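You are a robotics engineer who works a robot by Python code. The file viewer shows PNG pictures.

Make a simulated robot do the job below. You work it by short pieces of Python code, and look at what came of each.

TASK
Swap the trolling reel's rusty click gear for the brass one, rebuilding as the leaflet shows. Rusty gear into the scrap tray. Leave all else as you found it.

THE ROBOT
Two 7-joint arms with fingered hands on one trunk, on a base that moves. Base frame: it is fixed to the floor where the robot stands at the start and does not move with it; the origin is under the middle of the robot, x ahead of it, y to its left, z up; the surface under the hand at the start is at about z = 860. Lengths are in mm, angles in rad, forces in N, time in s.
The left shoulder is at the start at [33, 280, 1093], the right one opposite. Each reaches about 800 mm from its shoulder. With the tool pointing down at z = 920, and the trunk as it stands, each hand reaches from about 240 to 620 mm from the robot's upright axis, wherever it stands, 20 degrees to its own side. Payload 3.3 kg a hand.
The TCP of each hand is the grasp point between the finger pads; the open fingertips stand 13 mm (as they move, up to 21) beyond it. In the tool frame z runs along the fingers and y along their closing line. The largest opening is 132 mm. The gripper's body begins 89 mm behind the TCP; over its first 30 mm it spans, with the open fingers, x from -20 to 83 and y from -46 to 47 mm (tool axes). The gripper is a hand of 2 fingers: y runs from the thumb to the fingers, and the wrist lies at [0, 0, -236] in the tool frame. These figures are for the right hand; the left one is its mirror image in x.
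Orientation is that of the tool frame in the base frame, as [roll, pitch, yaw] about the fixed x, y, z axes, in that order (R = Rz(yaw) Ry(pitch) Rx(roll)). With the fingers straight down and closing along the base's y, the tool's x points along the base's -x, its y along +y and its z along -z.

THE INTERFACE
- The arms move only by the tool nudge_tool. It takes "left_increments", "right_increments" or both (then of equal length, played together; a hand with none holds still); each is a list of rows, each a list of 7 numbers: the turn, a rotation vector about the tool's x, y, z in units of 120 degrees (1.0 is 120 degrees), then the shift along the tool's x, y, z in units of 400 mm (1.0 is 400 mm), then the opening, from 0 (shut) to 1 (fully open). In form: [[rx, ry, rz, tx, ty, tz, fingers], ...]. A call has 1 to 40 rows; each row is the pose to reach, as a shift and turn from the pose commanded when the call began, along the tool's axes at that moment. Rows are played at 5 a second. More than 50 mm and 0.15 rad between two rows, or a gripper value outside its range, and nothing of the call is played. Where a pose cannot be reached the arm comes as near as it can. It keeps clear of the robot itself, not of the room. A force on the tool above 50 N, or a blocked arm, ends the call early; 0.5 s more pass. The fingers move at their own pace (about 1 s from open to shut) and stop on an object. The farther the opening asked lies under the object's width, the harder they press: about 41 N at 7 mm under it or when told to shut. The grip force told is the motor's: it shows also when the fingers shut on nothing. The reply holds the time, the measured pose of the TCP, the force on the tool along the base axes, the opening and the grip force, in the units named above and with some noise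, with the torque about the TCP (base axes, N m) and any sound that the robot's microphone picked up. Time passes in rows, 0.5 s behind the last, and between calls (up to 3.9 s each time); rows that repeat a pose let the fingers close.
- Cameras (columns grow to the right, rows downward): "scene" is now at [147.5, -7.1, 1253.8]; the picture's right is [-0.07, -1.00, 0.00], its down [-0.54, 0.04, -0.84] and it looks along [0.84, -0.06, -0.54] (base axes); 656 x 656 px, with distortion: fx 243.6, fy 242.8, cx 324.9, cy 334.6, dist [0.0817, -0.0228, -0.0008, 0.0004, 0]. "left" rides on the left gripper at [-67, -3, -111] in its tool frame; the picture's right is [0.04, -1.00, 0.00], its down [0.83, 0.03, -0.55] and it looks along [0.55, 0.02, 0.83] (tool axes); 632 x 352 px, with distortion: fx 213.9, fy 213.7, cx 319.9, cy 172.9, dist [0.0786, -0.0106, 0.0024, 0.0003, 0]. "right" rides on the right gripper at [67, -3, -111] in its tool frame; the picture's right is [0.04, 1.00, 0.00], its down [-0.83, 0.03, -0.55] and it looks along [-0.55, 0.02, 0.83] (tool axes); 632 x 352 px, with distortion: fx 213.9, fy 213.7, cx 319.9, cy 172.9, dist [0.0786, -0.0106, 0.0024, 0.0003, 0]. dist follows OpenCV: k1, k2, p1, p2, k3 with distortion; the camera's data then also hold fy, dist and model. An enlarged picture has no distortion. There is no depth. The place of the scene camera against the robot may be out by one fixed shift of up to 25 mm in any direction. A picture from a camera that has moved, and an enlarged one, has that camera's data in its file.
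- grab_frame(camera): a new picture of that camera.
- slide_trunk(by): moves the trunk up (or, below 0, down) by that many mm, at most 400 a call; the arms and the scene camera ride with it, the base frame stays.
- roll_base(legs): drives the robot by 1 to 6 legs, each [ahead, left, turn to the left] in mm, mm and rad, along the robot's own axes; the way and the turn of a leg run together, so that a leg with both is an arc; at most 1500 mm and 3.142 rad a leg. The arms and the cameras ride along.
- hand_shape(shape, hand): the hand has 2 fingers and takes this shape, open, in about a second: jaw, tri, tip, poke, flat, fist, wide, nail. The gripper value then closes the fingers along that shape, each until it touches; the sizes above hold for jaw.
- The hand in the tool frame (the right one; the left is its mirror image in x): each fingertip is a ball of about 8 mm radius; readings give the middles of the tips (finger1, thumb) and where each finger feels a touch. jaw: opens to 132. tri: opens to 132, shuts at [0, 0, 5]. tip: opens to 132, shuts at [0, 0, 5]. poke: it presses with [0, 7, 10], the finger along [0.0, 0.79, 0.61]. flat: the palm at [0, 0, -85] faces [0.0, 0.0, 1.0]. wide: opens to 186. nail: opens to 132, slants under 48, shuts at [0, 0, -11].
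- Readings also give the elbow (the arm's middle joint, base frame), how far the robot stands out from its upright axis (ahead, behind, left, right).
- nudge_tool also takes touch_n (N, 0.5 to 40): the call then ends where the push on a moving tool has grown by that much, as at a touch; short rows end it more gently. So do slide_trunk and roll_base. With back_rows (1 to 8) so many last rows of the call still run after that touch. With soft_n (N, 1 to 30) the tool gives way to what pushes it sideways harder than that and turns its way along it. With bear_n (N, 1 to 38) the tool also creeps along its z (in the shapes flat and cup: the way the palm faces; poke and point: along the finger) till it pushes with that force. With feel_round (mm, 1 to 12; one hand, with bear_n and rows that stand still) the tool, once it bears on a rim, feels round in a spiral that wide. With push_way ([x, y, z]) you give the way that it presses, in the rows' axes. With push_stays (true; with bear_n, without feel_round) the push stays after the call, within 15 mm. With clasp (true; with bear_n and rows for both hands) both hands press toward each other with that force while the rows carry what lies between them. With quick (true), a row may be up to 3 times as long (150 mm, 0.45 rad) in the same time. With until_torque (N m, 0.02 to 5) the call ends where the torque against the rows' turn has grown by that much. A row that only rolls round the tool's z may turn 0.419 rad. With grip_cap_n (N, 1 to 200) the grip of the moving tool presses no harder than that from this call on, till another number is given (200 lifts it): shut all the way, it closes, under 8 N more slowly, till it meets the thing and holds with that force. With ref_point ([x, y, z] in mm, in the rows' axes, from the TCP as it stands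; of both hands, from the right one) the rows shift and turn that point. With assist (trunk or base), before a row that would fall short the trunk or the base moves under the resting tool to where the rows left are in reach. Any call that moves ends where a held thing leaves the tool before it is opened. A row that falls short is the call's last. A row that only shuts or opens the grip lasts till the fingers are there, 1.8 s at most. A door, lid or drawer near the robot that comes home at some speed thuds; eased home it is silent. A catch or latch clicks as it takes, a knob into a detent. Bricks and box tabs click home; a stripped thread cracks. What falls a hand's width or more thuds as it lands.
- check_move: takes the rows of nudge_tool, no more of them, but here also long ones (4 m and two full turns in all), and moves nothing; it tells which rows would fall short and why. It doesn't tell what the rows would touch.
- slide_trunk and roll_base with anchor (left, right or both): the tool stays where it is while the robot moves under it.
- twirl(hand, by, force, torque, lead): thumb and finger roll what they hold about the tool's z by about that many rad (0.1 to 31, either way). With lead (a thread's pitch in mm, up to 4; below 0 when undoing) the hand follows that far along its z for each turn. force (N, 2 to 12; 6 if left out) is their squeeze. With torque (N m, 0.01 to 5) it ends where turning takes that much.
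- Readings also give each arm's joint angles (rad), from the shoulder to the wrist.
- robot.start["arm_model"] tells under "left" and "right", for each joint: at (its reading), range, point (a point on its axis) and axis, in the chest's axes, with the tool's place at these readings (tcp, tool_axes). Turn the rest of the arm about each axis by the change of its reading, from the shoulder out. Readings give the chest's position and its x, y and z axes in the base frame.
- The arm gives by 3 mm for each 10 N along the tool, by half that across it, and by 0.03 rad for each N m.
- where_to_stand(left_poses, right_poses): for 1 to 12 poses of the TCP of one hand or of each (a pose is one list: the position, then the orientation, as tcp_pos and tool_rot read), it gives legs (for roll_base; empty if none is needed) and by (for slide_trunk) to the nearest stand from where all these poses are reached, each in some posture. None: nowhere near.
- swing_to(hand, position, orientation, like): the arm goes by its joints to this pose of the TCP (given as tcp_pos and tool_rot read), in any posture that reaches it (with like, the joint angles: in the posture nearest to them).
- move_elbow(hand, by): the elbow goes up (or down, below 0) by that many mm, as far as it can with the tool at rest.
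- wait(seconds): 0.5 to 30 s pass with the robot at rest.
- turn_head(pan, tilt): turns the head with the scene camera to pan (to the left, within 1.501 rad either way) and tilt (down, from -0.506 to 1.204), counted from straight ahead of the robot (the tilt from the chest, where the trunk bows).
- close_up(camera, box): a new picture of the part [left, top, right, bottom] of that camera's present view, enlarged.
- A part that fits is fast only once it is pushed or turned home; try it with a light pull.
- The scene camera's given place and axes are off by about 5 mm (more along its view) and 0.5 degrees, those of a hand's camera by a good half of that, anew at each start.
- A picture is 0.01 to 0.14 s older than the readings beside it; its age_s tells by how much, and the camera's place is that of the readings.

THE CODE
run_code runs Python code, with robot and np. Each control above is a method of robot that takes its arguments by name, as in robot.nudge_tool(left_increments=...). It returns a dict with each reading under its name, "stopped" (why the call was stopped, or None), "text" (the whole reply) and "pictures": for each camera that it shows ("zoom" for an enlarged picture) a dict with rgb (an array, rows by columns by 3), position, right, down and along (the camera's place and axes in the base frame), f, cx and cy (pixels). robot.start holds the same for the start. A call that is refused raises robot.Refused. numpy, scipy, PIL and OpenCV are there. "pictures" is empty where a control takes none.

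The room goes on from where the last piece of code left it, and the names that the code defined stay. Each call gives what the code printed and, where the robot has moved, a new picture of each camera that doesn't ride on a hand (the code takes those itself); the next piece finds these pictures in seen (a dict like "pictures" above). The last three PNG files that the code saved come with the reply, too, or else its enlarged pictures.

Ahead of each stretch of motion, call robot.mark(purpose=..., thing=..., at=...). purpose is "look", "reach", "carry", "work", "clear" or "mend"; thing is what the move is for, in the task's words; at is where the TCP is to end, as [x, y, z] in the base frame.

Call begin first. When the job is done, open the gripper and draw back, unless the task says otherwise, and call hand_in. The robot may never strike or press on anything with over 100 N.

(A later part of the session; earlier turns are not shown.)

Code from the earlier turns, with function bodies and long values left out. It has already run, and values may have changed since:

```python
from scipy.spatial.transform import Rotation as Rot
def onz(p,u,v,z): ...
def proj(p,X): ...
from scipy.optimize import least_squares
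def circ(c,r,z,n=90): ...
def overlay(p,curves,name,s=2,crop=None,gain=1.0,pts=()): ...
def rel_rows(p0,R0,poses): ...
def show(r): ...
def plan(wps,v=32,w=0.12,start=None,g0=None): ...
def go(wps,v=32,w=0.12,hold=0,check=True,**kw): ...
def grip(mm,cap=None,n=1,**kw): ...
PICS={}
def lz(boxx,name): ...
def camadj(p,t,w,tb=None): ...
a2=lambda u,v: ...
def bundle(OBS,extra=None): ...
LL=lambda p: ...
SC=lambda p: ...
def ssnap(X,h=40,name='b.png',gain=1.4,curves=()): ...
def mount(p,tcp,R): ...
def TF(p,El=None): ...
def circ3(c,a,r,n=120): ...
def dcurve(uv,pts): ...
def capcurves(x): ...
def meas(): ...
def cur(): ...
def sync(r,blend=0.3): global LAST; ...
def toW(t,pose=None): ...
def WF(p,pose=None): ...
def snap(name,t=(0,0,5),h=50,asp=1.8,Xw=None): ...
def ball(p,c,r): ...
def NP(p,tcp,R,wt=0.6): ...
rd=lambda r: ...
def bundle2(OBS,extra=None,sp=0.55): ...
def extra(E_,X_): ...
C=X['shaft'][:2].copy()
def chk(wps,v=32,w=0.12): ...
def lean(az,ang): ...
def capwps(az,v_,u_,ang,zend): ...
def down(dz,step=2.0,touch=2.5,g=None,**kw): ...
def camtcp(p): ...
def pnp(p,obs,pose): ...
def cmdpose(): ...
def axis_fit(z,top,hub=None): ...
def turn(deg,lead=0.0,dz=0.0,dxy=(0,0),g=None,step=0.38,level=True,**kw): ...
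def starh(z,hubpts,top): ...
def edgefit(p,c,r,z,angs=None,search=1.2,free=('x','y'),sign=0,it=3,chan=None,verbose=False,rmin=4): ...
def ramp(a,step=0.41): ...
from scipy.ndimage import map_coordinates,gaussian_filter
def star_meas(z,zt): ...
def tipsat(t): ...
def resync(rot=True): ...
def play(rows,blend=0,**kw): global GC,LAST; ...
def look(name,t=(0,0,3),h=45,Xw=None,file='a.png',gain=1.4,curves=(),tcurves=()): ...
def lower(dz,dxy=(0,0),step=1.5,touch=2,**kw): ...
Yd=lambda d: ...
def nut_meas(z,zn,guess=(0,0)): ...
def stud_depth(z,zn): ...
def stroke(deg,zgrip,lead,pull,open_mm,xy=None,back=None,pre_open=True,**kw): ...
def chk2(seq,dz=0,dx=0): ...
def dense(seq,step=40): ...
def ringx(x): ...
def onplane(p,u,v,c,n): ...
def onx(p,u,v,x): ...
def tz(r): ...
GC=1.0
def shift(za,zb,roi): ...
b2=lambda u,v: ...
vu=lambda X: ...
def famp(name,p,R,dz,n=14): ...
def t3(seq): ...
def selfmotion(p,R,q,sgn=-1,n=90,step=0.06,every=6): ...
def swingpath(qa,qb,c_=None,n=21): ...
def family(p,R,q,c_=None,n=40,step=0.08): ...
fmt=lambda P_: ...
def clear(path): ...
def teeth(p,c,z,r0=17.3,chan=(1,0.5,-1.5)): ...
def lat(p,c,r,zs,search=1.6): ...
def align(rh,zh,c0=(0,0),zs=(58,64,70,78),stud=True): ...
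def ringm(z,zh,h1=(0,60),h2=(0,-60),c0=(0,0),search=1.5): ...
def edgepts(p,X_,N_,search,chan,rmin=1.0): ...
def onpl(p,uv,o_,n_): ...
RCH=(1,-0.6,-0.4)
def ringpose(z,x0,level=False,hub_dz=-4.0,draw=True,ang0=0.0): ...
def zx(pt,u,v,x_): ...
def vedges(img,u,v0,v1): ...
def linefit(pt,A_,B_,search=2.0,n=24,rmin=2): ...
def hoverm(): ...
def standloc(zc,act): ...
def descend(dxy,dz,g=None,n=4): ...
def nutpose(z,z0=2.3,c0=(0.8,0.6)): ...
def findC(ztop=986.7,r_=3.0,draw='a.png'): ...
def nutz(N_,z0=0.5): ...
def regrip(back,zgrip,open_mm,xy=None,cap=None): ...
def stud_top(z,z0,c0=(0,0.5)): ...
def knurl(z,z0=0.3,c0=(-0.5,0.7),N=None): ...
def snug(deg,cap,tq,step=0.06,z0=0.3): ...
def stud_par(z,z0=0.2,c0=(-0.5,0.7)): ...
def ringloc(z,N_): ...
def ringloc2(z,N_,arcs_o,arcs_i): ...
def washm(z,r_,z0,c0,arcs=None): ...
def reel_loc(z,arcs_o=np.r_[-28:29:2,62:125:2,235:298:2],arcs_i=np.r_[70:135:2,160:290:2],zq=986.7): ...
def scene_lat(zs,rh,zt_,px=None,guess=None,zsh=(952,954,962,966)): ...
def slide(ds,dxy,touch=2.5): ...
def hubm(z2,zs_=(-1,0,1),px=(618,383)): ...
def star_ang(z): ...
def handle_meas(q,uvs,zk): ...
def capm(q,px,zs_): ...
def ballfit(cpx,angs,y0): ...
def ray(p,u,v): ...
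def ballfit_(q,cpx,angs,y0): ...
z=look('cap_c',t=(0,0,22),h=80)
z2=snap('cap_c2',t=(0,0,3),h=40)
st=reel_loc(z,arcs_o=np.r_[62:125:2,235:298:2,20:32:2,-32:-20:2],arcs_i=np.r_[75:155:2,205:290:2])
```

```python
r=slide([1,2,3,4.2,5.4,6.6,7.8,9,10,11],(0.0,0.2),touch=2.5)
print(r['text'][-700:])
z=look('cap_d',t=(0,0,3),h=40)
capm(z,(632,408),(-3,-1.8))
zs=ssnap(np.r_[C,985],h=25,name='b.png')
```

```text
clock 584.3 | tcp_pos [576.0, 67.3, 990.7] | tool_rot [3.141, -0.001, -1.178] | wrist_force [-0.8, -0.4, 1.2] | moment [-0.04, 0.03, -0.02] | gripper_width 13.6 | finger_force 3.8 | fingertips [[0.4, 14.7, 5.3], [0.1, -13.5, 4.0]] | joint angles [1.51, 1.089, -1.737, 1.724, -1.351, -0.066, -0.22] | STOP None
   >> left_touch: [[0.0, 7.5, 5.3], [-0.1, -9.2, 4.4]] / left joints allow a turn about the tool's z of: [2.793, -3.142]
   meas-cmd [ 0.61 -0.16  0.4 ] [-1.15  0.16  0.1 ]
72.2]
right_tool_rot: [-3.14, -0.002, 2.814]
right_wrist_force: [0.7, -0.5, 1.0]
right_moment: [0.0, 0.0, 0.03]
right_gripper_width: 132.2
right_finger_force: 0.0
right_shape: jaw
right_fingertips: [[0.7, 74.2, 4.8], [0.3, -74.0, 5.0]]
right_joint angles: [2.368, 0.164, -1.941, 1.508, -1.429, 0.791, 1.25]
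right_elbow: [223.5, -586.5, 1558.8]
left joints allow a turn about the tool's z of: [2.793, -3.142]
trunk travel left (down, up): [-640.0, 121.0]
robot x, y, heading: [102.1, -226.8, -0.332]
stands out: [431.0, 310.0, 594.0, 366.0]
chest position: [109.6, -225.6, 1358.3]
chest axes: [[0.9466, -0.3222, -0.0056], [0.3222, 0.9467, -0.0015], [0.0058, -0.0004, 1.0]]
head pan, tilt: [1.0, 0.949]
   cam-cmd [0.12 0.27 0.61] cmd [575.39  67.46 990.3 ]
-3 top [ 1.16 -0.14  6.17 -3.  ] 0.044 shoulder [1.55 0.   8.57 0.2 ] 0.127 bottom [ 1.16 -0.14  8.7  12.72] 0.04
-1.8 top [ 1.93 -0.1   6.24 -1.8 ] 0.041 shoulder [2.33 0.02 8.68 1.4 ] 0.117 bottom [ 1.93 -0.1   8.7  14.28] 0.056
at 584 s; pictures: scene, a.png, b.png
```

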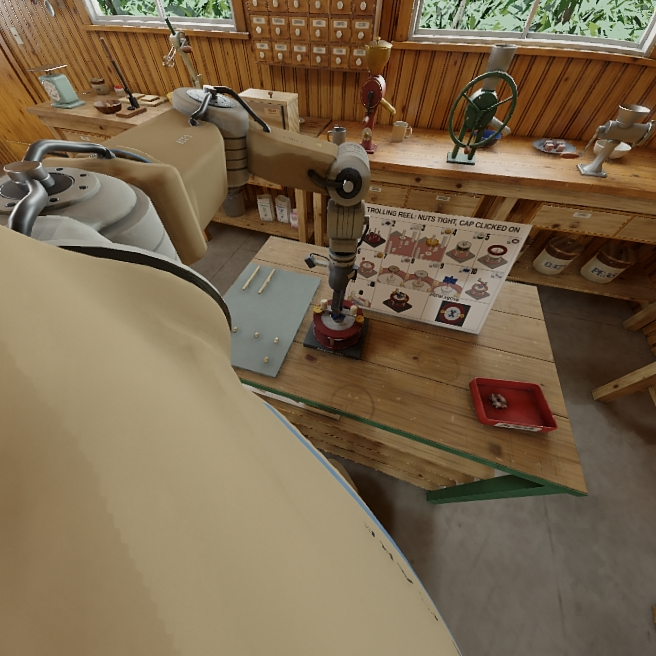

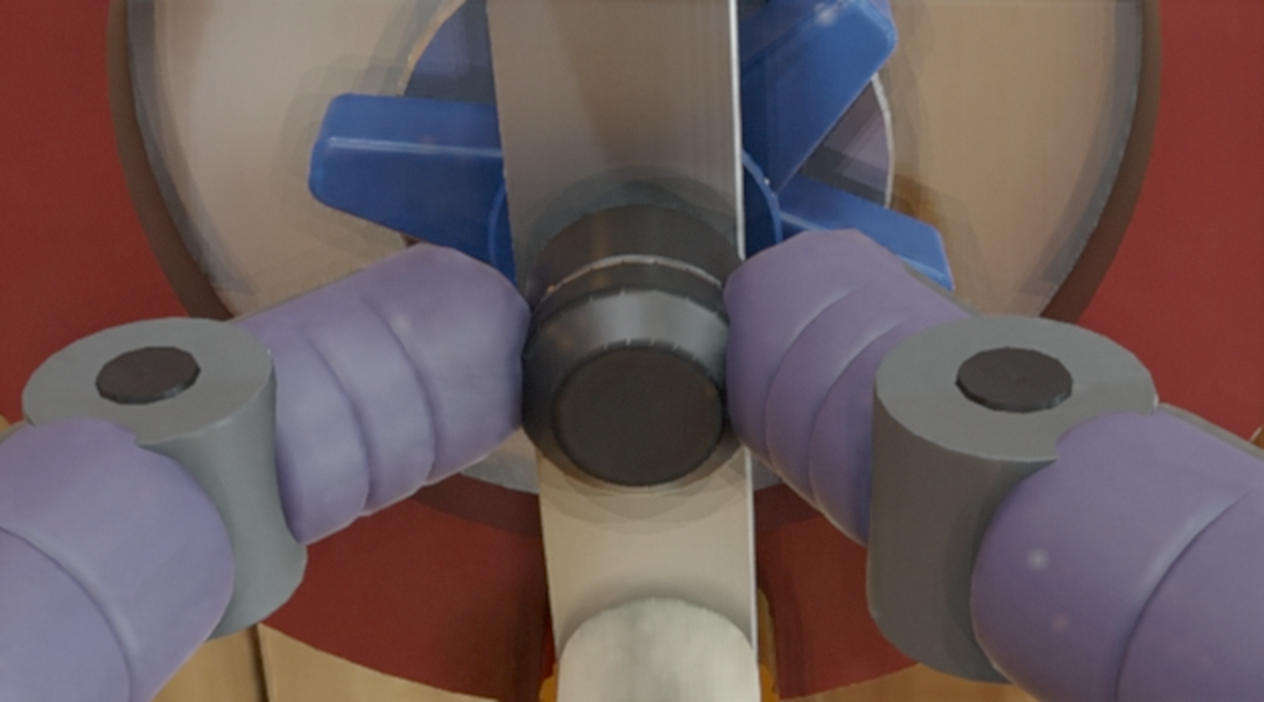

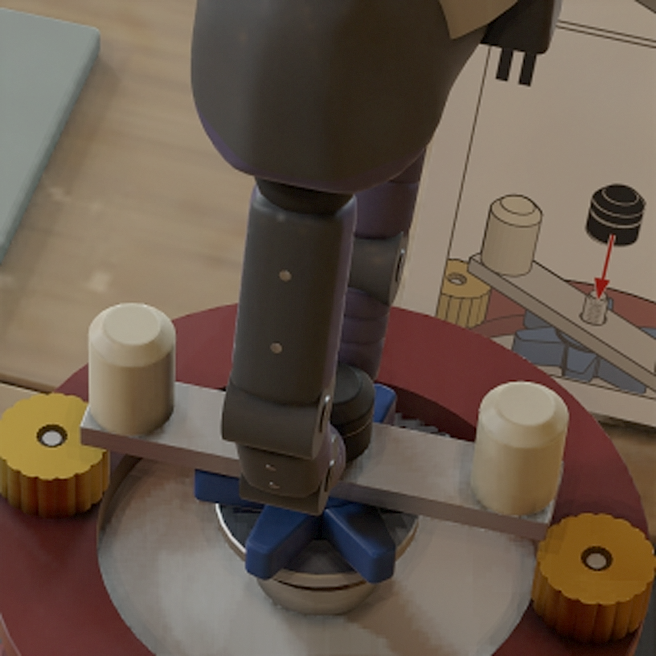

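```python
print([l for l in r['text'].split('\n') if any(w in l.lower() for w in ('sound','click','pop','hear'))])
robot.mark(purpose='work',thing='black cap',at=[575.8,66.1,989])
rows=[[0,0,0,0.3/400,0,0,0]]*2+[[0,0,0,0.3/400,0,d/400,0] for d in (1,2,3,4,5,6)]
r=play(rows,grip_cap_n=18,touch_n=16)
print([l for l in r['text'].split('\n') if any(w in l.lower() for w in ('sound','click','pop','hear'))], [k for k in r if not k.startswith('left') and not k.startswith('right')])
z=look('cap_e',t=(0,0,3),h=40)
capm(z,(638,416),(-4,-3,-2))
zs=ssnap(np.r_[C,985],h=25,name='b.png')
```

```text
[]
  clock 586.2 | tcp_pos [576.7, 66.3, 986.7] | tool_rot [3.141, -0.001, -1.178] | wrist_force [-0.6, 1.5, 8.1] | moment [-0.01, 0.02, 0.03] | gripper_width 14.7 | finger_force 17.9 | fingertips [[0.0, 12.9, 4.0], [0.4, -12.2, 3.3]] | joint angles [1.499, 1.084, -1.737, 1.717, -1.342, -0.072, -0.222] | STOP None
   >> left_touch: [[-1.2, 8.0, 3.1], [-0.6, -8.0, 2.6]] / left joints allow a turn about the tool's z of: [2.793, -3.142]
   meas-cmd [ 1.19 -0.88  2.4 ] [-1.15  0.16  0.1 ]
[] ['stopped', 'text', 'clock', 'trunk travel left (down, up)', 'robot x, y, heading', 'stands out', 'chest position', 'chest axes', 'head pan, tilt', 'pictures']
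   cam-cmd [-0.07 -1.05  2.25] cmd [575.51  67.18 984.3 ]
-4 top [ 1.9  -0.28  6.03 -4.  ] 0.077 shoulder [ 2.56  0.01  8.68 -0.8 ] 0.103 bottom [ 1.9  -0.28  8.7  11.89] 0.058
-3 top [ 2.55 -0.23  6.09 -3.  ] 0.064 shoulder [3.2  0.03 8.76 0.2 ] 0.104 bottom [ 2.55 -0.23  8.7  13.21] 0.072
-2 top [ 3.21 -0.21  6.14 -2.  ] 0.065 shoulder [3.85 0.06 8.85 1.2 ] 0.102 bottom [ 3.21 -0.21  8.7  14.51] 0.099
at 586 s; pictures: scene, a.png, b.png
```

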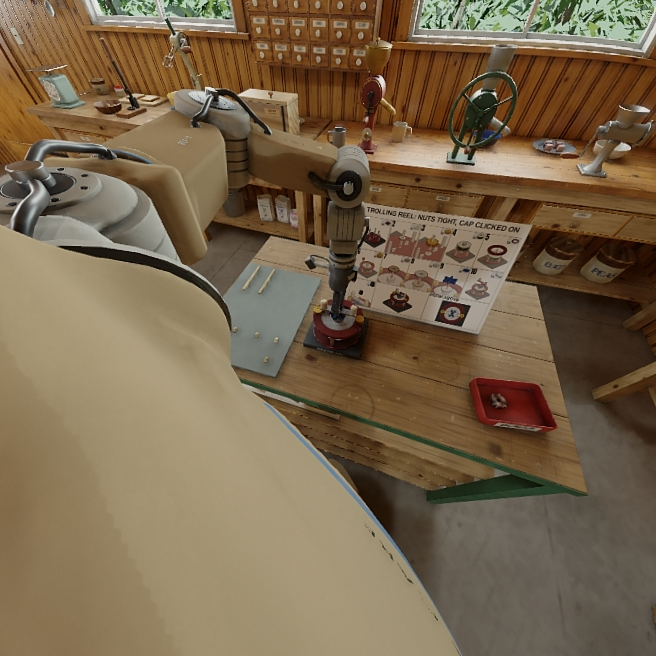

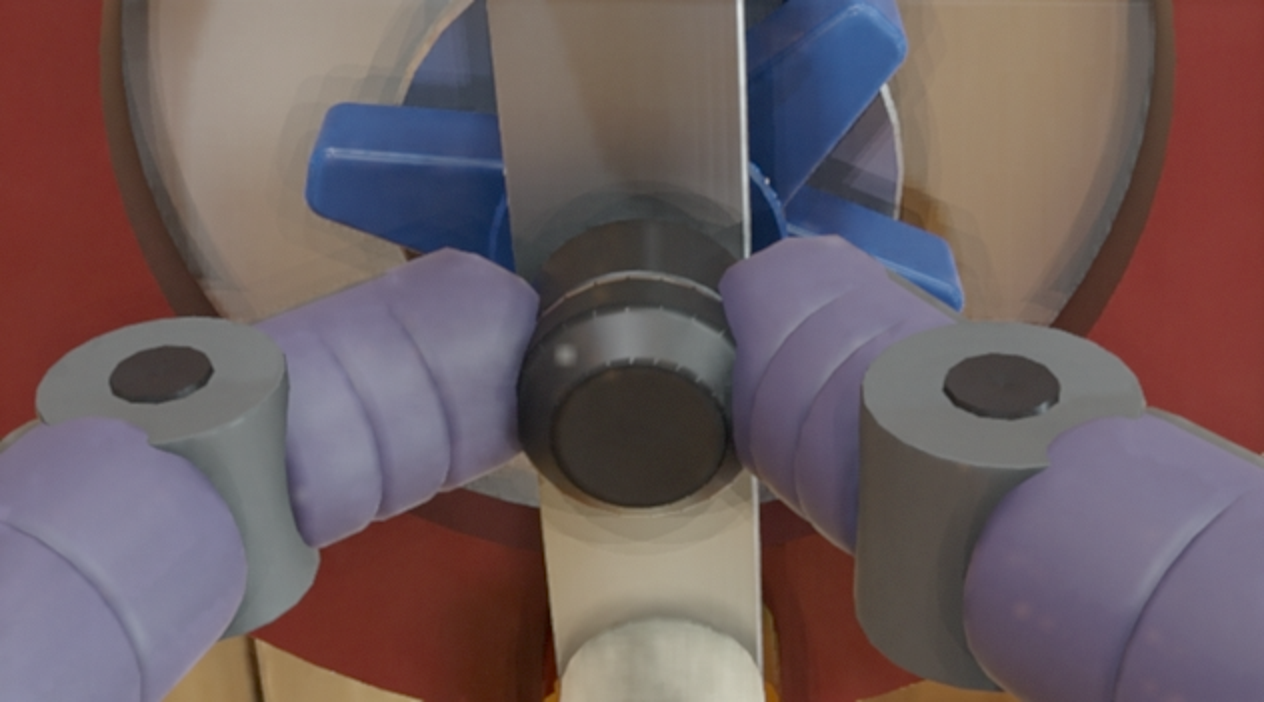

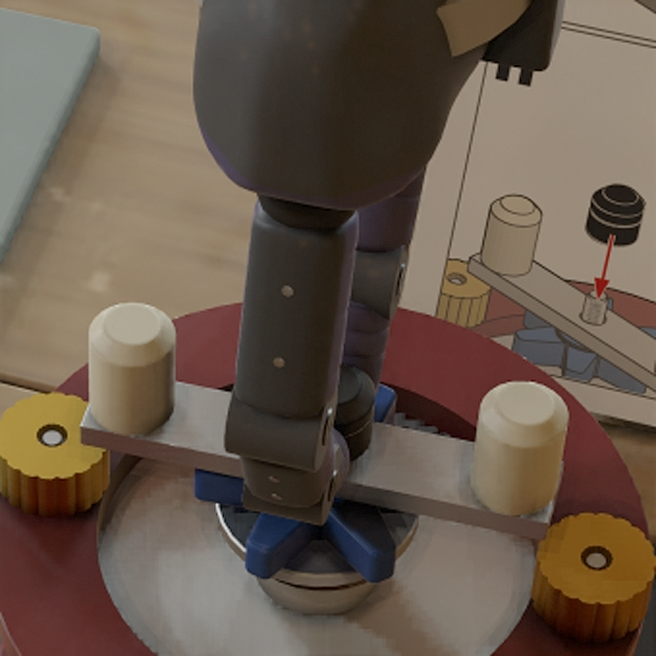

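```python
print(r['text'][:420])
def cap_height(qwide,qnar,px,z0,Rm):
    pt=TF(qwide);g=np.array([0.5,0,z0+49.5]);x=g.copy()
    for sr in (4.0,2.0,1.0,0.7):
        obs=[]
        for r_,an in ((71.8,np.r_[62:125:2,235:298:2,20:32:2,-32:-20:2]),(48.0,np.r_[110:150:2,210:250:2,20:50:2,-50:-20:2])):
            a=np.radians(an);N3=np.c_[np.cos(a),np.sin(a),0*a];obs.append((r_,edgepts(pt,x+r_*N3,N3,sr,RCH,1.0)))
        f=lambda y:np.concatenate([[np.linalg.norm(onz(pt,u,v,y[2])[:2]-y[:2])-r_ for u,v in uv] for r_,uv in obs])
        s=least_squares(f,x,loss='cauchy',f_scale=0.1);x=s.x
    pn=TF(qnar);t=edgefit(pn,onz(pn,*a2(*px),z0)[:2],6.15,z0,search=1.0,free=('x','y','r'),rmin=1)[0]
    uv=np.ravel(proj(pn,np.r_[t[:2],z0][None]));o_,d_r=ray(pn,*uv);up=Rm.T@[0,0,1.]
    A=np.c_[d_r,-up];sol=np.linalg.lstsq(A,x-o_,rcond=None)[0]
    print('ring',x,np.median(np.abs(s.fun)).round(3),len(s.fun),'cap top above ring %.2f'%sol[1],'-> z %.2f'%(944.5+sol[1]),'miss',np.linalg.norm(A@sol-(x-o_)).round(2))
    return pt,x
q=PICS['cap_pre_full'];print(q['rgb'].shape)
pt_,x_=cap_height(q,PICS['cap_pre'],(651,421),-8,PICS['cap_pre']['R'])
overlay(pt_,[circ(x_[:2],71.8,x_[2]),circ(x_[:2],48,x_[2])],'b.png',gain=1.5)
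zw=snap('cap_ew',t=(0,0,22),h=85)
pt_,x_=cap_height(zw,PICS['cap_e'],(640,435),-5,meas()[1])
overlay(pt_,[circ(x_[:2],71.8,x_[2]),circ(x_[:2],48,x_[2])],'a.png',gain=1.5)
```

```text
clock: 586.2
left_tcp_pos: [576.7, 66.3, 986.7]
left_tool_rot: [3.141, -0.001, -1.178]
left_wrist_force: [-0.6, 1.5, 8.1]
left_moment: [-0.01, 0.02, 0.03]
left_gripper_width: 14.7
left_finger_force: 17.9
left_shape: tip
left_fingertips: [[0.0, 12.9, 4.0], [0.4, -12.2, 3.3]]
left_touch: [[-1.2, 8.0, 3.1], [-0.6, -8.0, 2.6]]
left_joint angles: [1.499, 1.084, -1.737, 1.717, -1.342, -0.072, -0.222]
left_elbow: [444.2, 21
(352, 632, 3)
ring [-0.14  0.24 42.16] 0.002 108 cap top above ring 48.44 -> z 992.94 miss 0.18
ring [ 0.69  0.27 43.04] 0.061 116 cap top above ring 49.20 -> z 993.70 miss 0.56
at 586 s; pictures: b.png, a.png
```

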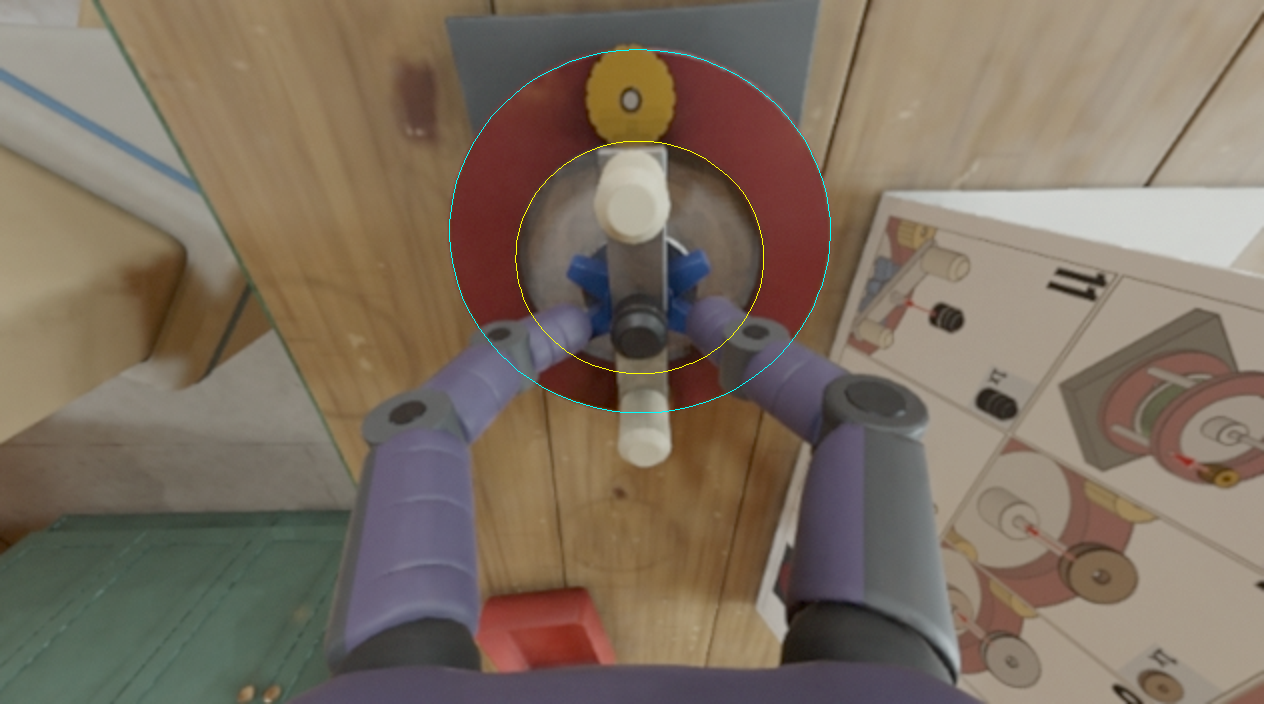

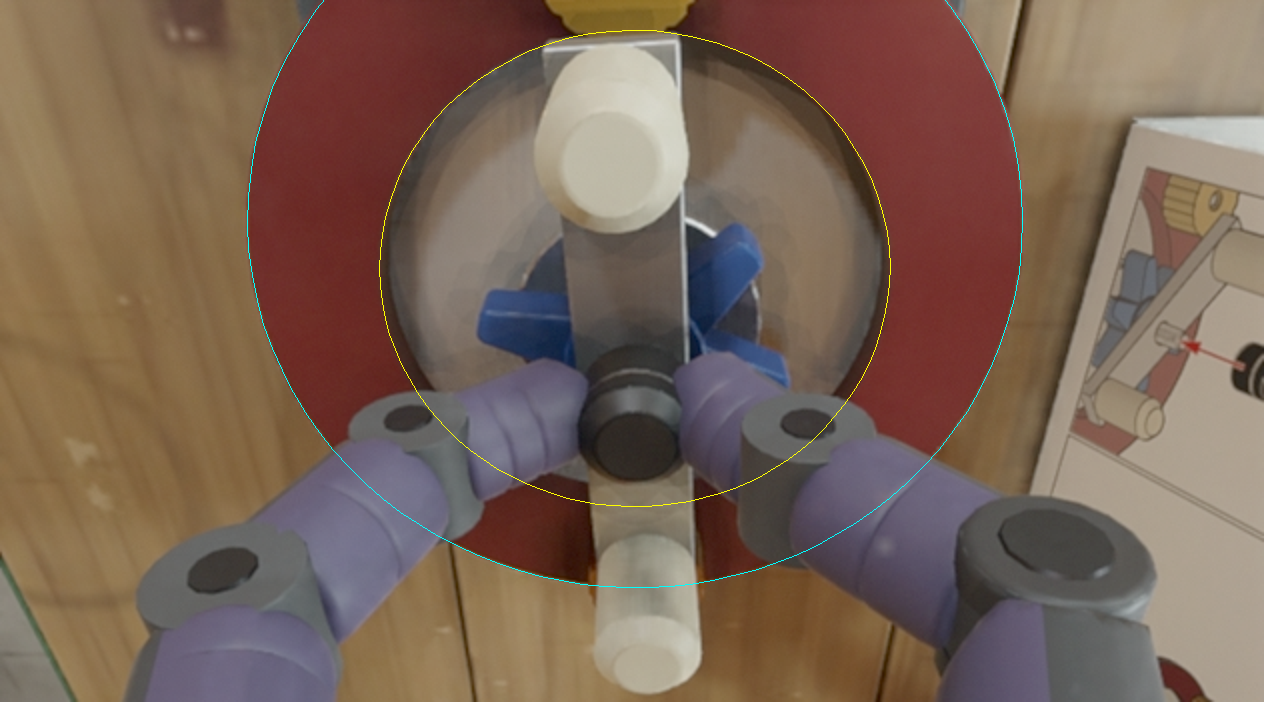

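```python
p,R=cur()
q=np.r_[p[:2]+(R@np.r_[0.3,0,0])[:2],1012.0]
poses=[(np.r_[p[:2],987.5],R,24/132),(np.r_[p[:2],997],R,24/132),(q-[0,0,3],R,24/132),(q,R,18/132),(q,R,0),(q,R,0)]
r=play(rel_rows(p,R,poses),grip_cap_n=30)
print([l for l in r['text'].split('\n') if any(w in l.lower() for w in ('sound','click','pop','hear'))])
z=look('cap_f',t=(0,0,22),h=80)
st=reel_loc(z,arcs_o=np.r_[62:125:2,235:298:2,20:32:2,-32:-20:2],arcs_i=np.r_[75:155:2,205:290:2],zq=993.7)
z2=snap('cap_f2',t=(0,0,10),h=40);overlay(TF(z2),[circ(st[:2],6.15,st[2])],'b.png',gain=1.5)
zs=ssnap(np.r_[C,985],h=25,name='c.png')
```

```text
clock 587.8 | tcp_pos [575.9, 65.4, 1012.0] | tool_rot [3.141, -0.001, -1.178] | wrist_force [0.0, -0.8, -0.4] | moment [0.0, -0.04, -0.02] | gripper_width 17.1 | finger_force 29.9 | fingertips [[0.5, 13.5, 3.2], [-0.2, -12.8, 3.1]] | joint angles [1.553, 1.1, -1.709, 1.756, -1.417, -0.04, -0.195] | STOP None
   >> left_mean force: [-0.04, -0.15, 0.01] / left_touch: [[-0.2, 7.8, 2.9], [-0.1, -8.8, 3.5]] / left joints allow a turn about the tool's z of: [2.793, -3.142]
   meas-cmd [ 0.28 -1.51  0.  ] [-1.15  0.16  0.1 ]
[]
   cam-cmd [-0.82 -0.33 -0.52] cmd [ 575.62   66.91 1012.  ]
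ring [ 0.64  0.13 67.54] readings [-0.01 -0.54 67.24] med 0.05 -> axis at z=994 [ 0.69  0.16 18.34]
at 588 s; pictures: scene, a.png, b.png, c.png
```

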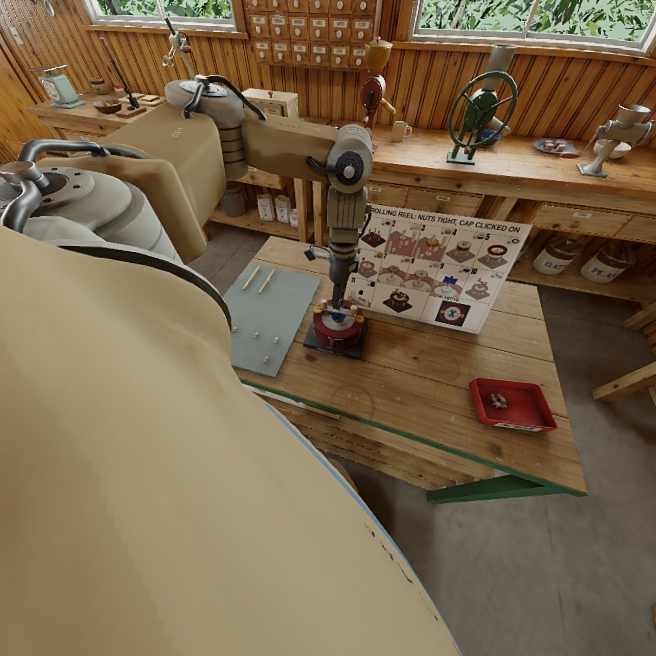

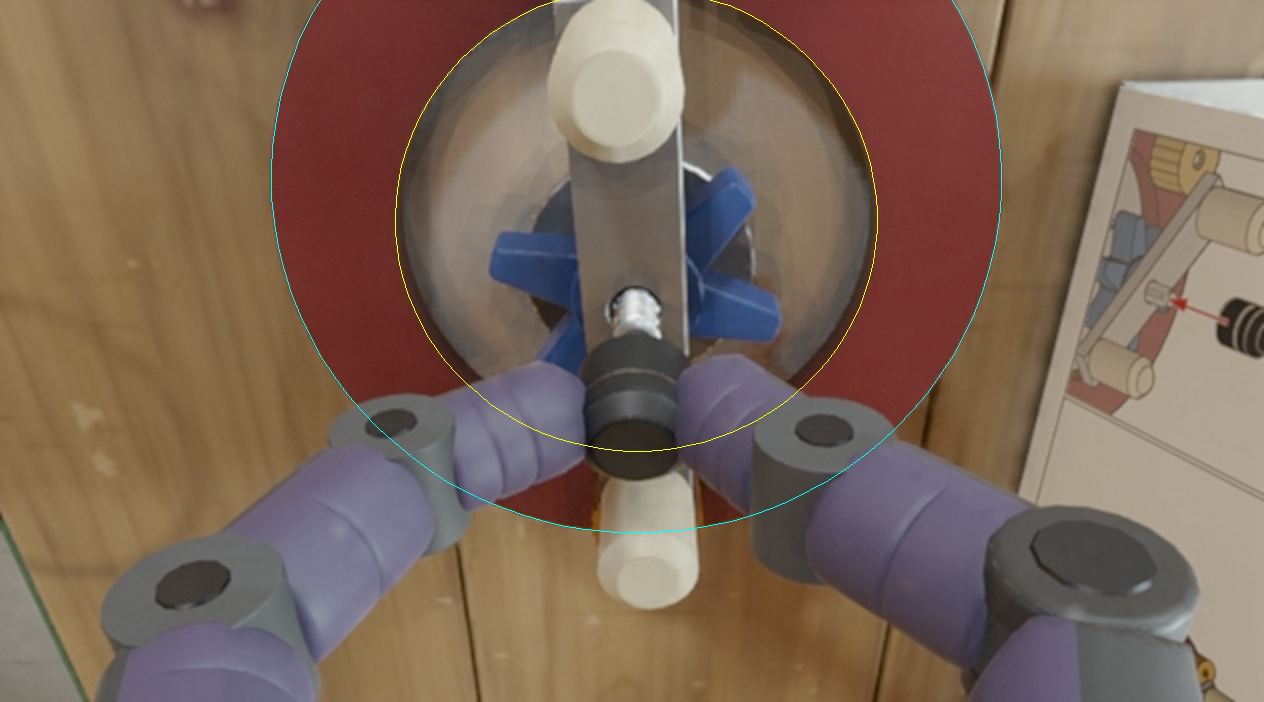

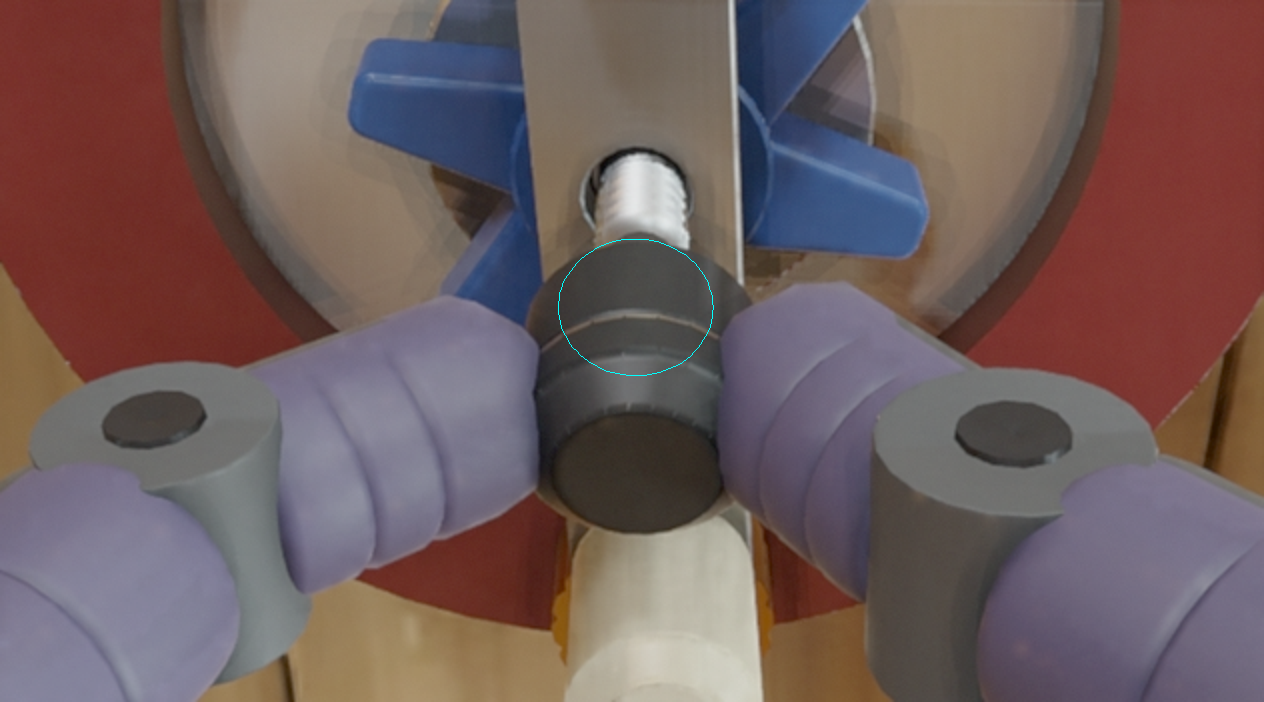

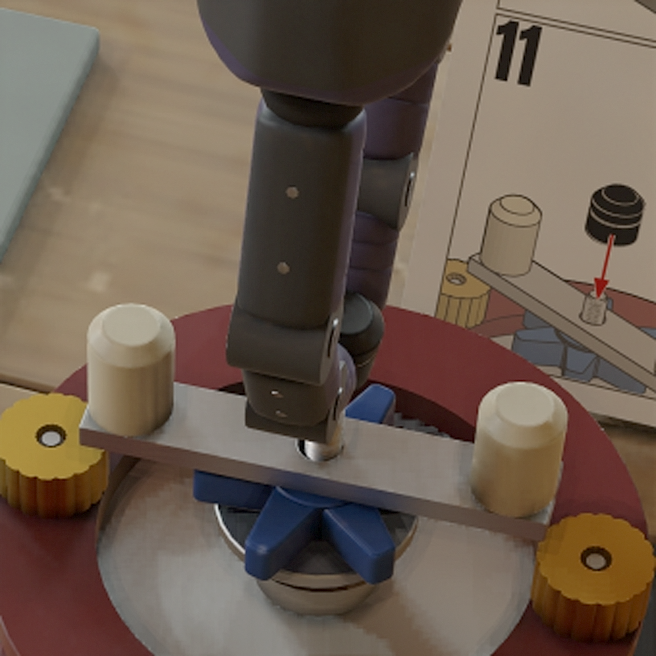

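```python
robot.mark(purpose='mend',thing='black cap',at=[575.8,66.1,991])
r=grip(0,cap=5,n=1)
z2=look('cap_t',t=(0,0,3),h=35,gain=2.0)
zw=snap('cap_tw',t=(0,0,22),h=80)
zs=ssnap(np.r_[C,1000],h=25,name='b.png',gain=1.8)
```

```text
clock 588.5 | tcp_pos [576.0, 65.4, 1011.9] | tool_rot [3.141, -0.001, -1.178] | wrist_force [0.1, 0.7, -0.2] | moment [-0.02, -0.02, -0.01] | gripper_width 16.9 | finger_force 7.8 | fingertips [[0.1, 13.2, 4.1], [-0.6, -13.9, 3.5]] | joint angles [1.553, 1.1, -1.709, 1.756, -1.417, -0.04, -0.195] | STOP None
   >> left_mean force: [-0.01, 0.16, 0.12] / left_touch: [[0.1, 8.2, 3.5], [0.1, -9.9, 2.3]] / left joints allow a turn about the tool's z of: [2.793, -3.142]
   meas-cmd [ 0.38 -1.51 -0.1 ] [-1.15  0.16  0.1 ]
   cam-cmd [-0.82 -0.34 -0.52] cmd [ 575.62   66.91 1012.  ]
at 588 s; pictures: scene, a.png, b.png
```

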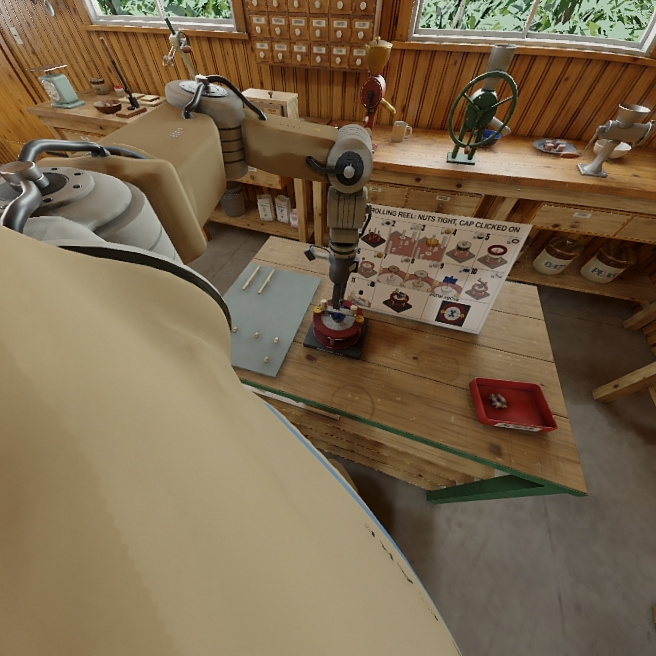

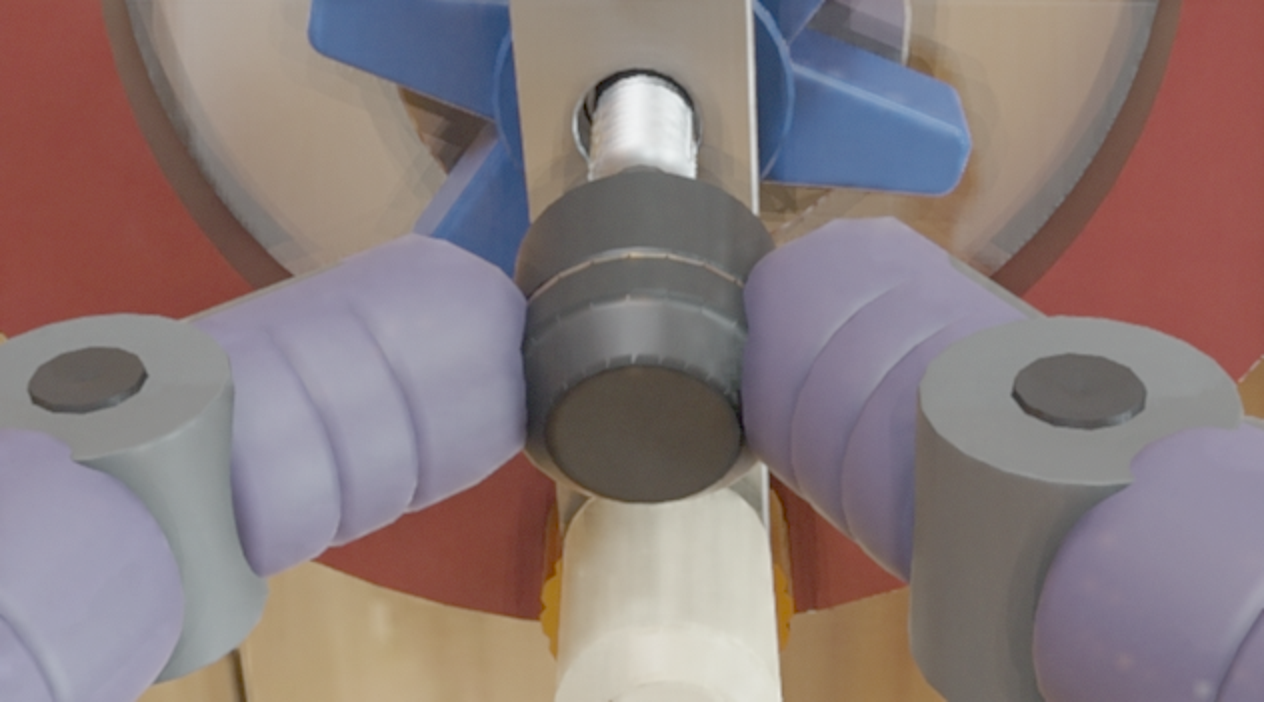

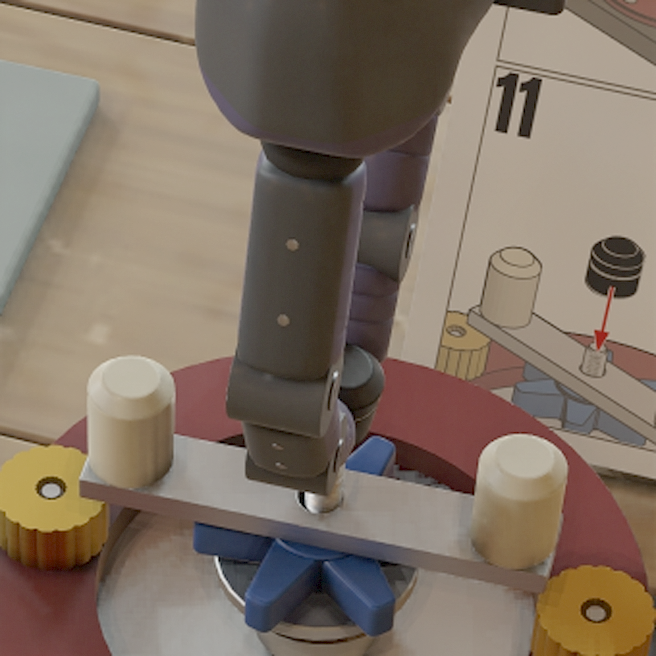

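```python
def cap_model(x,dims):
    Rc=Rot.from_rotvec([x[3],x[4],0]).as_matrix();c=np.array(x[:3])
    return Rc,c
def cap_fit(q,x0,feats,fixtilt=False,freedims=False,file=None,srs=(1.5,0.8,0.4)):
    pt=TF(q);im_=gaussian_filter(q['rgb'].astype(float),(0.6,0.6,0));x=np.array(x0,float);F=[list(f) for f in feats]
    for sr in srs:
        Rc,c=cap_model(x,None);obs=[]
        for r_,h_,an,mode in F:
            P=[]
            for a in np.radians(an):
                ds=np.linspace(-sr,sr,41);X=c+(Rc@np.c_[(r_+ds)*np.cos(a),(r_+ds)*np.sin(a),h_+0*ds].T).T;uv=proj(pt,X)
                v=np.stack([map_coordinates(im_[...,j],[uv[:,1],uv[:,0]],order=1) for j in range(3)],1)
                m=np.linalg.norm(np.gradient(gaussian_filter(v,(1.5,0)),axis=0),axis=1) if mode=='e' else gaussian_filter(v.sum(1),1.5)
                j=int(np.argmax(m))
                if 1<j<39: P.append(uv[j])
            obs.append([ray(pt,*u) for u in P])
        def f(y):
            xx=np.r_[y[:3],(x[3:] if fixtilt else y[3:5])];Rc,c=cap_model(xx,None);n=Rc[:,2];out=[]
            for k,(ft,ob) in enumerate(zip(F,obs)):
                r_,h_=ft[:2]
                if freedims and k>0: h_=y[4+k]
                cc=c+n*h_
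                for o_,d_r in ob: out.append(np.linalg.norm(o_+d_r*((cc-o_)@n)/(d_r@n)-cc)-r_)
            return out
        y0=np.r_[x,[ft[1] for ft in F[1:]]] if freedims else x
        s=least_squares(f,y0,loss='cauchy',f_scale=0.08);x=np.r_[s.x[:3],(x[3:] if fixtilt else s.x[3:5])]
        if freedims:
            for k in range(1,len(F)): F[k][1]=s.x[4+k]
    Rc,c=cap_model(x,None);print('top',c,'tilt deg',np.degrees(x[3:]),'bottom',c+Rc[:,2]*15.5,'med',np.median(np.abs(s.fun)).round(3),[round(ft[1],2) for ft in F])
    if file: overlay(pt,[c+(Rc@circ((0,0),ft[0],ft[1]).T).T for ft in F],file,gain=2.0)
    return x,F
FE=[(6.15,0,np.r_[0:360:6],'e'),(8.7,3.2,np.r_[140:221:4],'e'),(8.7,7.0,np.r_[140:221:4],'b'),(8.7,15.5,np.r_[135:226:4],'e')]
x_,FE2=cap_fit(PICS['cap_g0'],[-0.6,0.4,-1.3,0,0],FE,fixtilt=True,freedims=True,file='b.png')
x_,_=cap_fit(PICS['cap_g0'],x_,FE2)
x_,_=cap_fit(PICS['cap_c2'],[1.4,0.2,-1.8,0,0],FE2)
xc,_=cap_fit(PICS['cap_t'],[2.2,-0.5,-2.0,0,-0.22],FE2,file='a.png',srs=(2,1.5,0.8,0.4))
```

```text
top [-0.82  0.39 -1.59] tilt deg [0. 0.] bottom [-0.82  0.39 13.91] med 0.038 [0, np.float64(2.24), np.float64(7.01), np.float64(15.64)]
top [-0.83  0.39 -1.6 ] tilt deg [-0.06  0.03] bottom [-0.82  0.4  13.9 ] med 0.04 [0, np.float64(2.24), np.float64(7.01), np.float64(15.64)]
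top [ 1.07  0.2  -2.17] tilt deg [-0.71  0.38] bottom [ 1.17  0.39 13.33] med 0.055 [0, np.float64(2.24), np.float64(7.01), np.float64(15.64)]
top [ 2.01 -0.57 -2.62] tilt deg [ 0.02 -8.62] bottom [-0.31 -0.57 12.7 ] med 0.073 [0, np.float64(2.24), np.float64(7.01), np.float64(15.64)]
at 588 s; pictures: b.png, a.png
```

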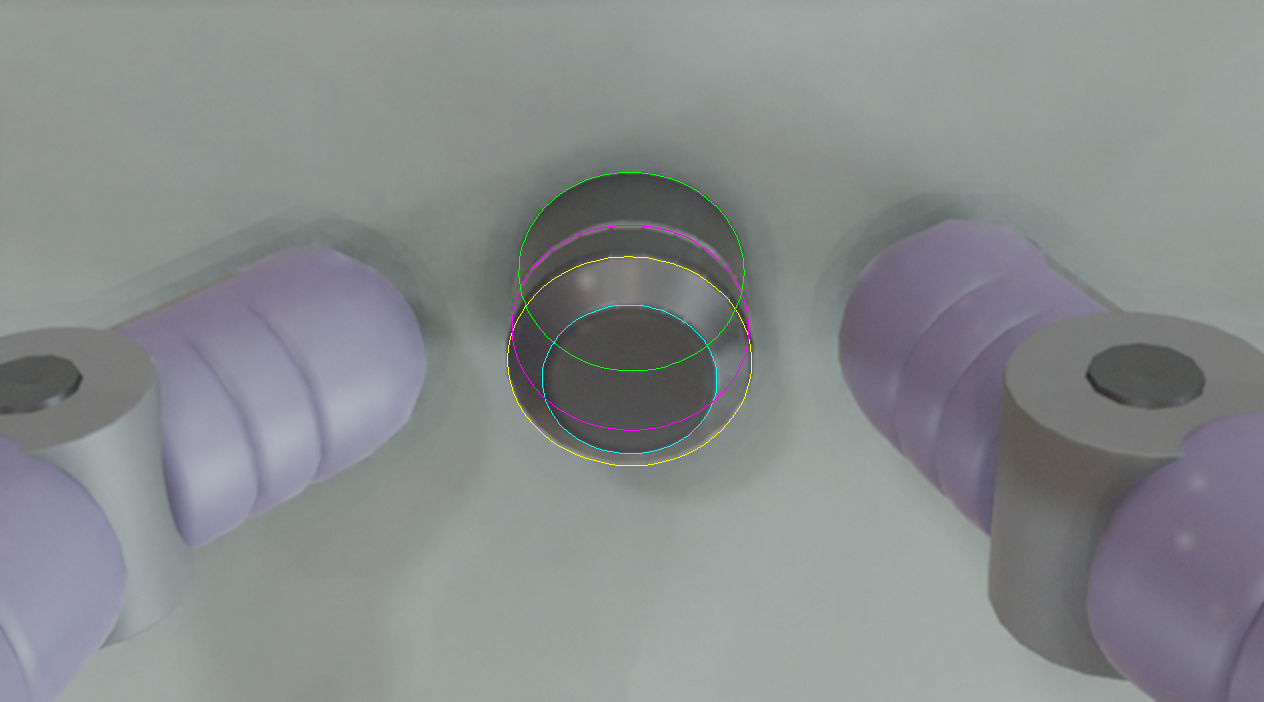

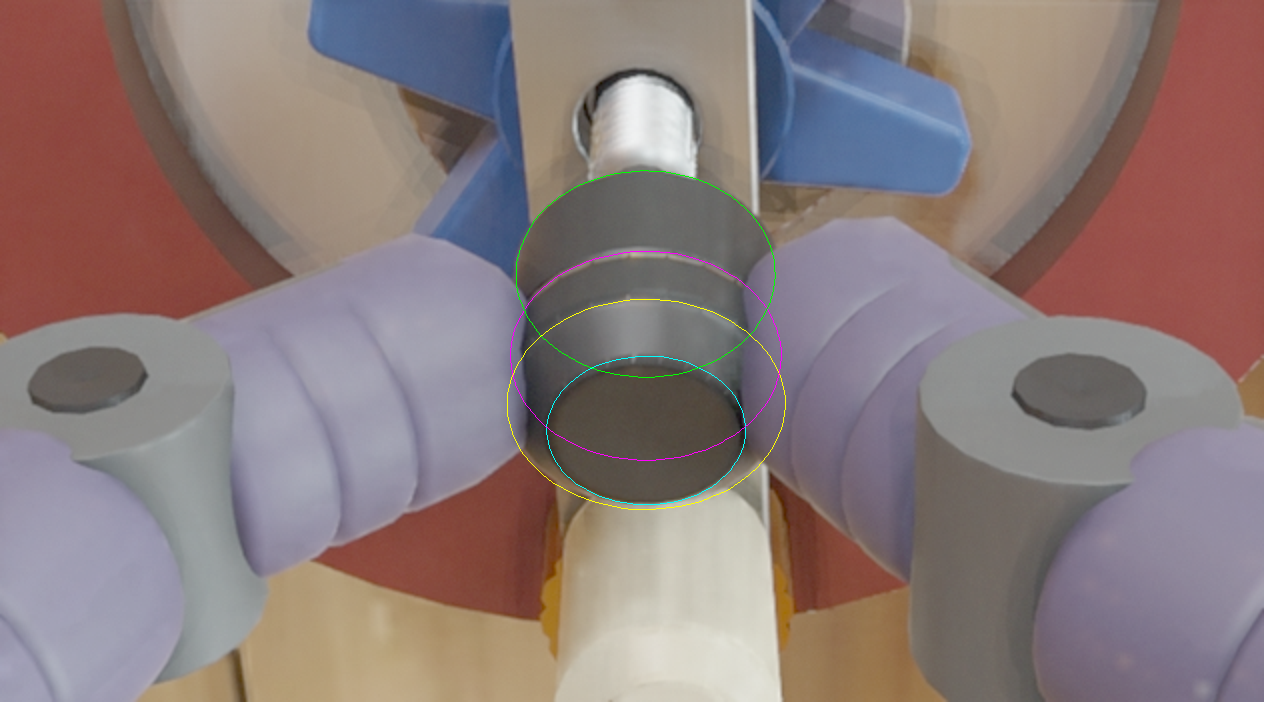

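```python
p,R=cur();th=np.radians(8.6);Ry_=lambda t:Rot.from_rotvec([0,t,0]).as_matrix()
dd=np.array([-0.9,0.73,9.0])
poses=[(p+R@(dd*f),R@Ry_(th*g),0) for f,g in((0.25,0.4),(0.65,0.85),(0.92,1),(1,1))]
r=play(rel_rows(p,R,poses))
def capcheck(x0):
    z2=look('cap_t2',t=(0,0,3),h=35,gain=2.0)
    xc,_=cap_fit(z2,x0,FE2,file='b.png',srs=(1.0,0.7,0.4))
    z=look('cap_tw2',t=(0,0,22),h=80)
    pt=TF(z);Rm=meas()[1];g=Rm.T@(np.r_[C,944.5]-z['act']);up=Rm.T@[0,0,1.];e1=np.cross([0,1,0],-up);e1/=np.linalg.norm(e1);e2=np.cross(-up,e1);x=g.copy()
    for sr in (3.0,1.5,0.7):
        obs=[]
        for r_,an in ((71.8,np.r_[62:125:2,235:298:2,20:32:2,-32:-20:2]),(48.0,np.r_[85:150:2,210:280:2])):
            a=np.radians(an);N3=np.outer(np.cos(a),e1)+np.outer(np.sin(a),e2);obs.append((r_,[ray(pt,u,v) for u,v in edgepts(pt,x+r_*N3,N3,sr,RCH,1.0)]))
        f=lambda y:[np.linalg.norm(o_+d_r*((y-o_)@up)/(d_r@up)-y)-r_ for r_,ob in obs for o_,d_r in ob]
        s=least_squares(f,x,loss='cauchy',f_scale=0.1);x=s.x
    a=np.linspace(0,2*np.pi,90);N3=np.outer(np.cos(a),e1)+np.outer(np.sin(a),e2);overlay(pt,[x+71.8*N3,x+48*N3],'a.png',gain=1.5)
    st=x+up*(986.7-944.5);Rc,c=cap_model(xc,None);b=c+Rc[:,2]*15.5
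    print('ring',x,'readings',g,np.median(np.abs(s.fun)).round(3),'shaft top',st,'cap bottom',b,'need (e1,e2,down)',np.array([e1,e2,-up])@(st-b),'cap axis in world',Rm@Rc[:,2])
    return xc,Rm@(st-b)
xc,need=capcheck(xc);print(need)
```

```text
clock 589.8 | tcp_pos [575.2, 68.0, 1002.4] | tool_rot [-3.14, -0.149, -1.179] | wrist_force [-0.2, -0.7, 0.2] | moment [-0.01, 0.01, -0.01] | gripper_width 15.5 | finger_force 5.1 | fingertips [[0.4, 14.0, 4.1], [-0.2, -13.2, 4.4]] | joint angles [1.491, 1.241, -1.684, 1.819, -1.246, -0.035, -0.284] | STOP None
   >> left_touch: [[-0.9, 8.3, 4.8], [-0.1, -10.5, 3.9]] / left joints allow a turn about the tool's z of: [2.793, -3.316]
   meas-cmd [ 0.6   0.54 -0.6 ] [ 1.62 -1.04 -0.67]
   cam-cmd [ 0.05 -1.37 -0.7 ] cmd [ 574.6    67.46 1003.  ]
top [ 2.05 -0.3  -1.82] tilt deg [ 0.5  -8.51] bottom [-0.24 -0.43 13.51] med 0.071 [0, np.float64(2.24), np.float64(7.01), np.float64(15.64)]
   cam-cmd [ 0.05 -1.37 -0.7 ] cmd [ 574.6    67.46 1003.  ]
ring [-7.34 -0.5  57.62] readings [-7.41 -0.4  57.39] 0.052 shaft top [-1.08 -0.56 15.88] cap bottom [-0.24 -0.43 13.51] need (e1,e2,down) [-0.47 -0.13  2.47] cap axis in world [ 0.01  0.   -1.  ]
[-0.06  0.49 -2.47]
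at 590 s; pictures: scene, b.png, a.png
```

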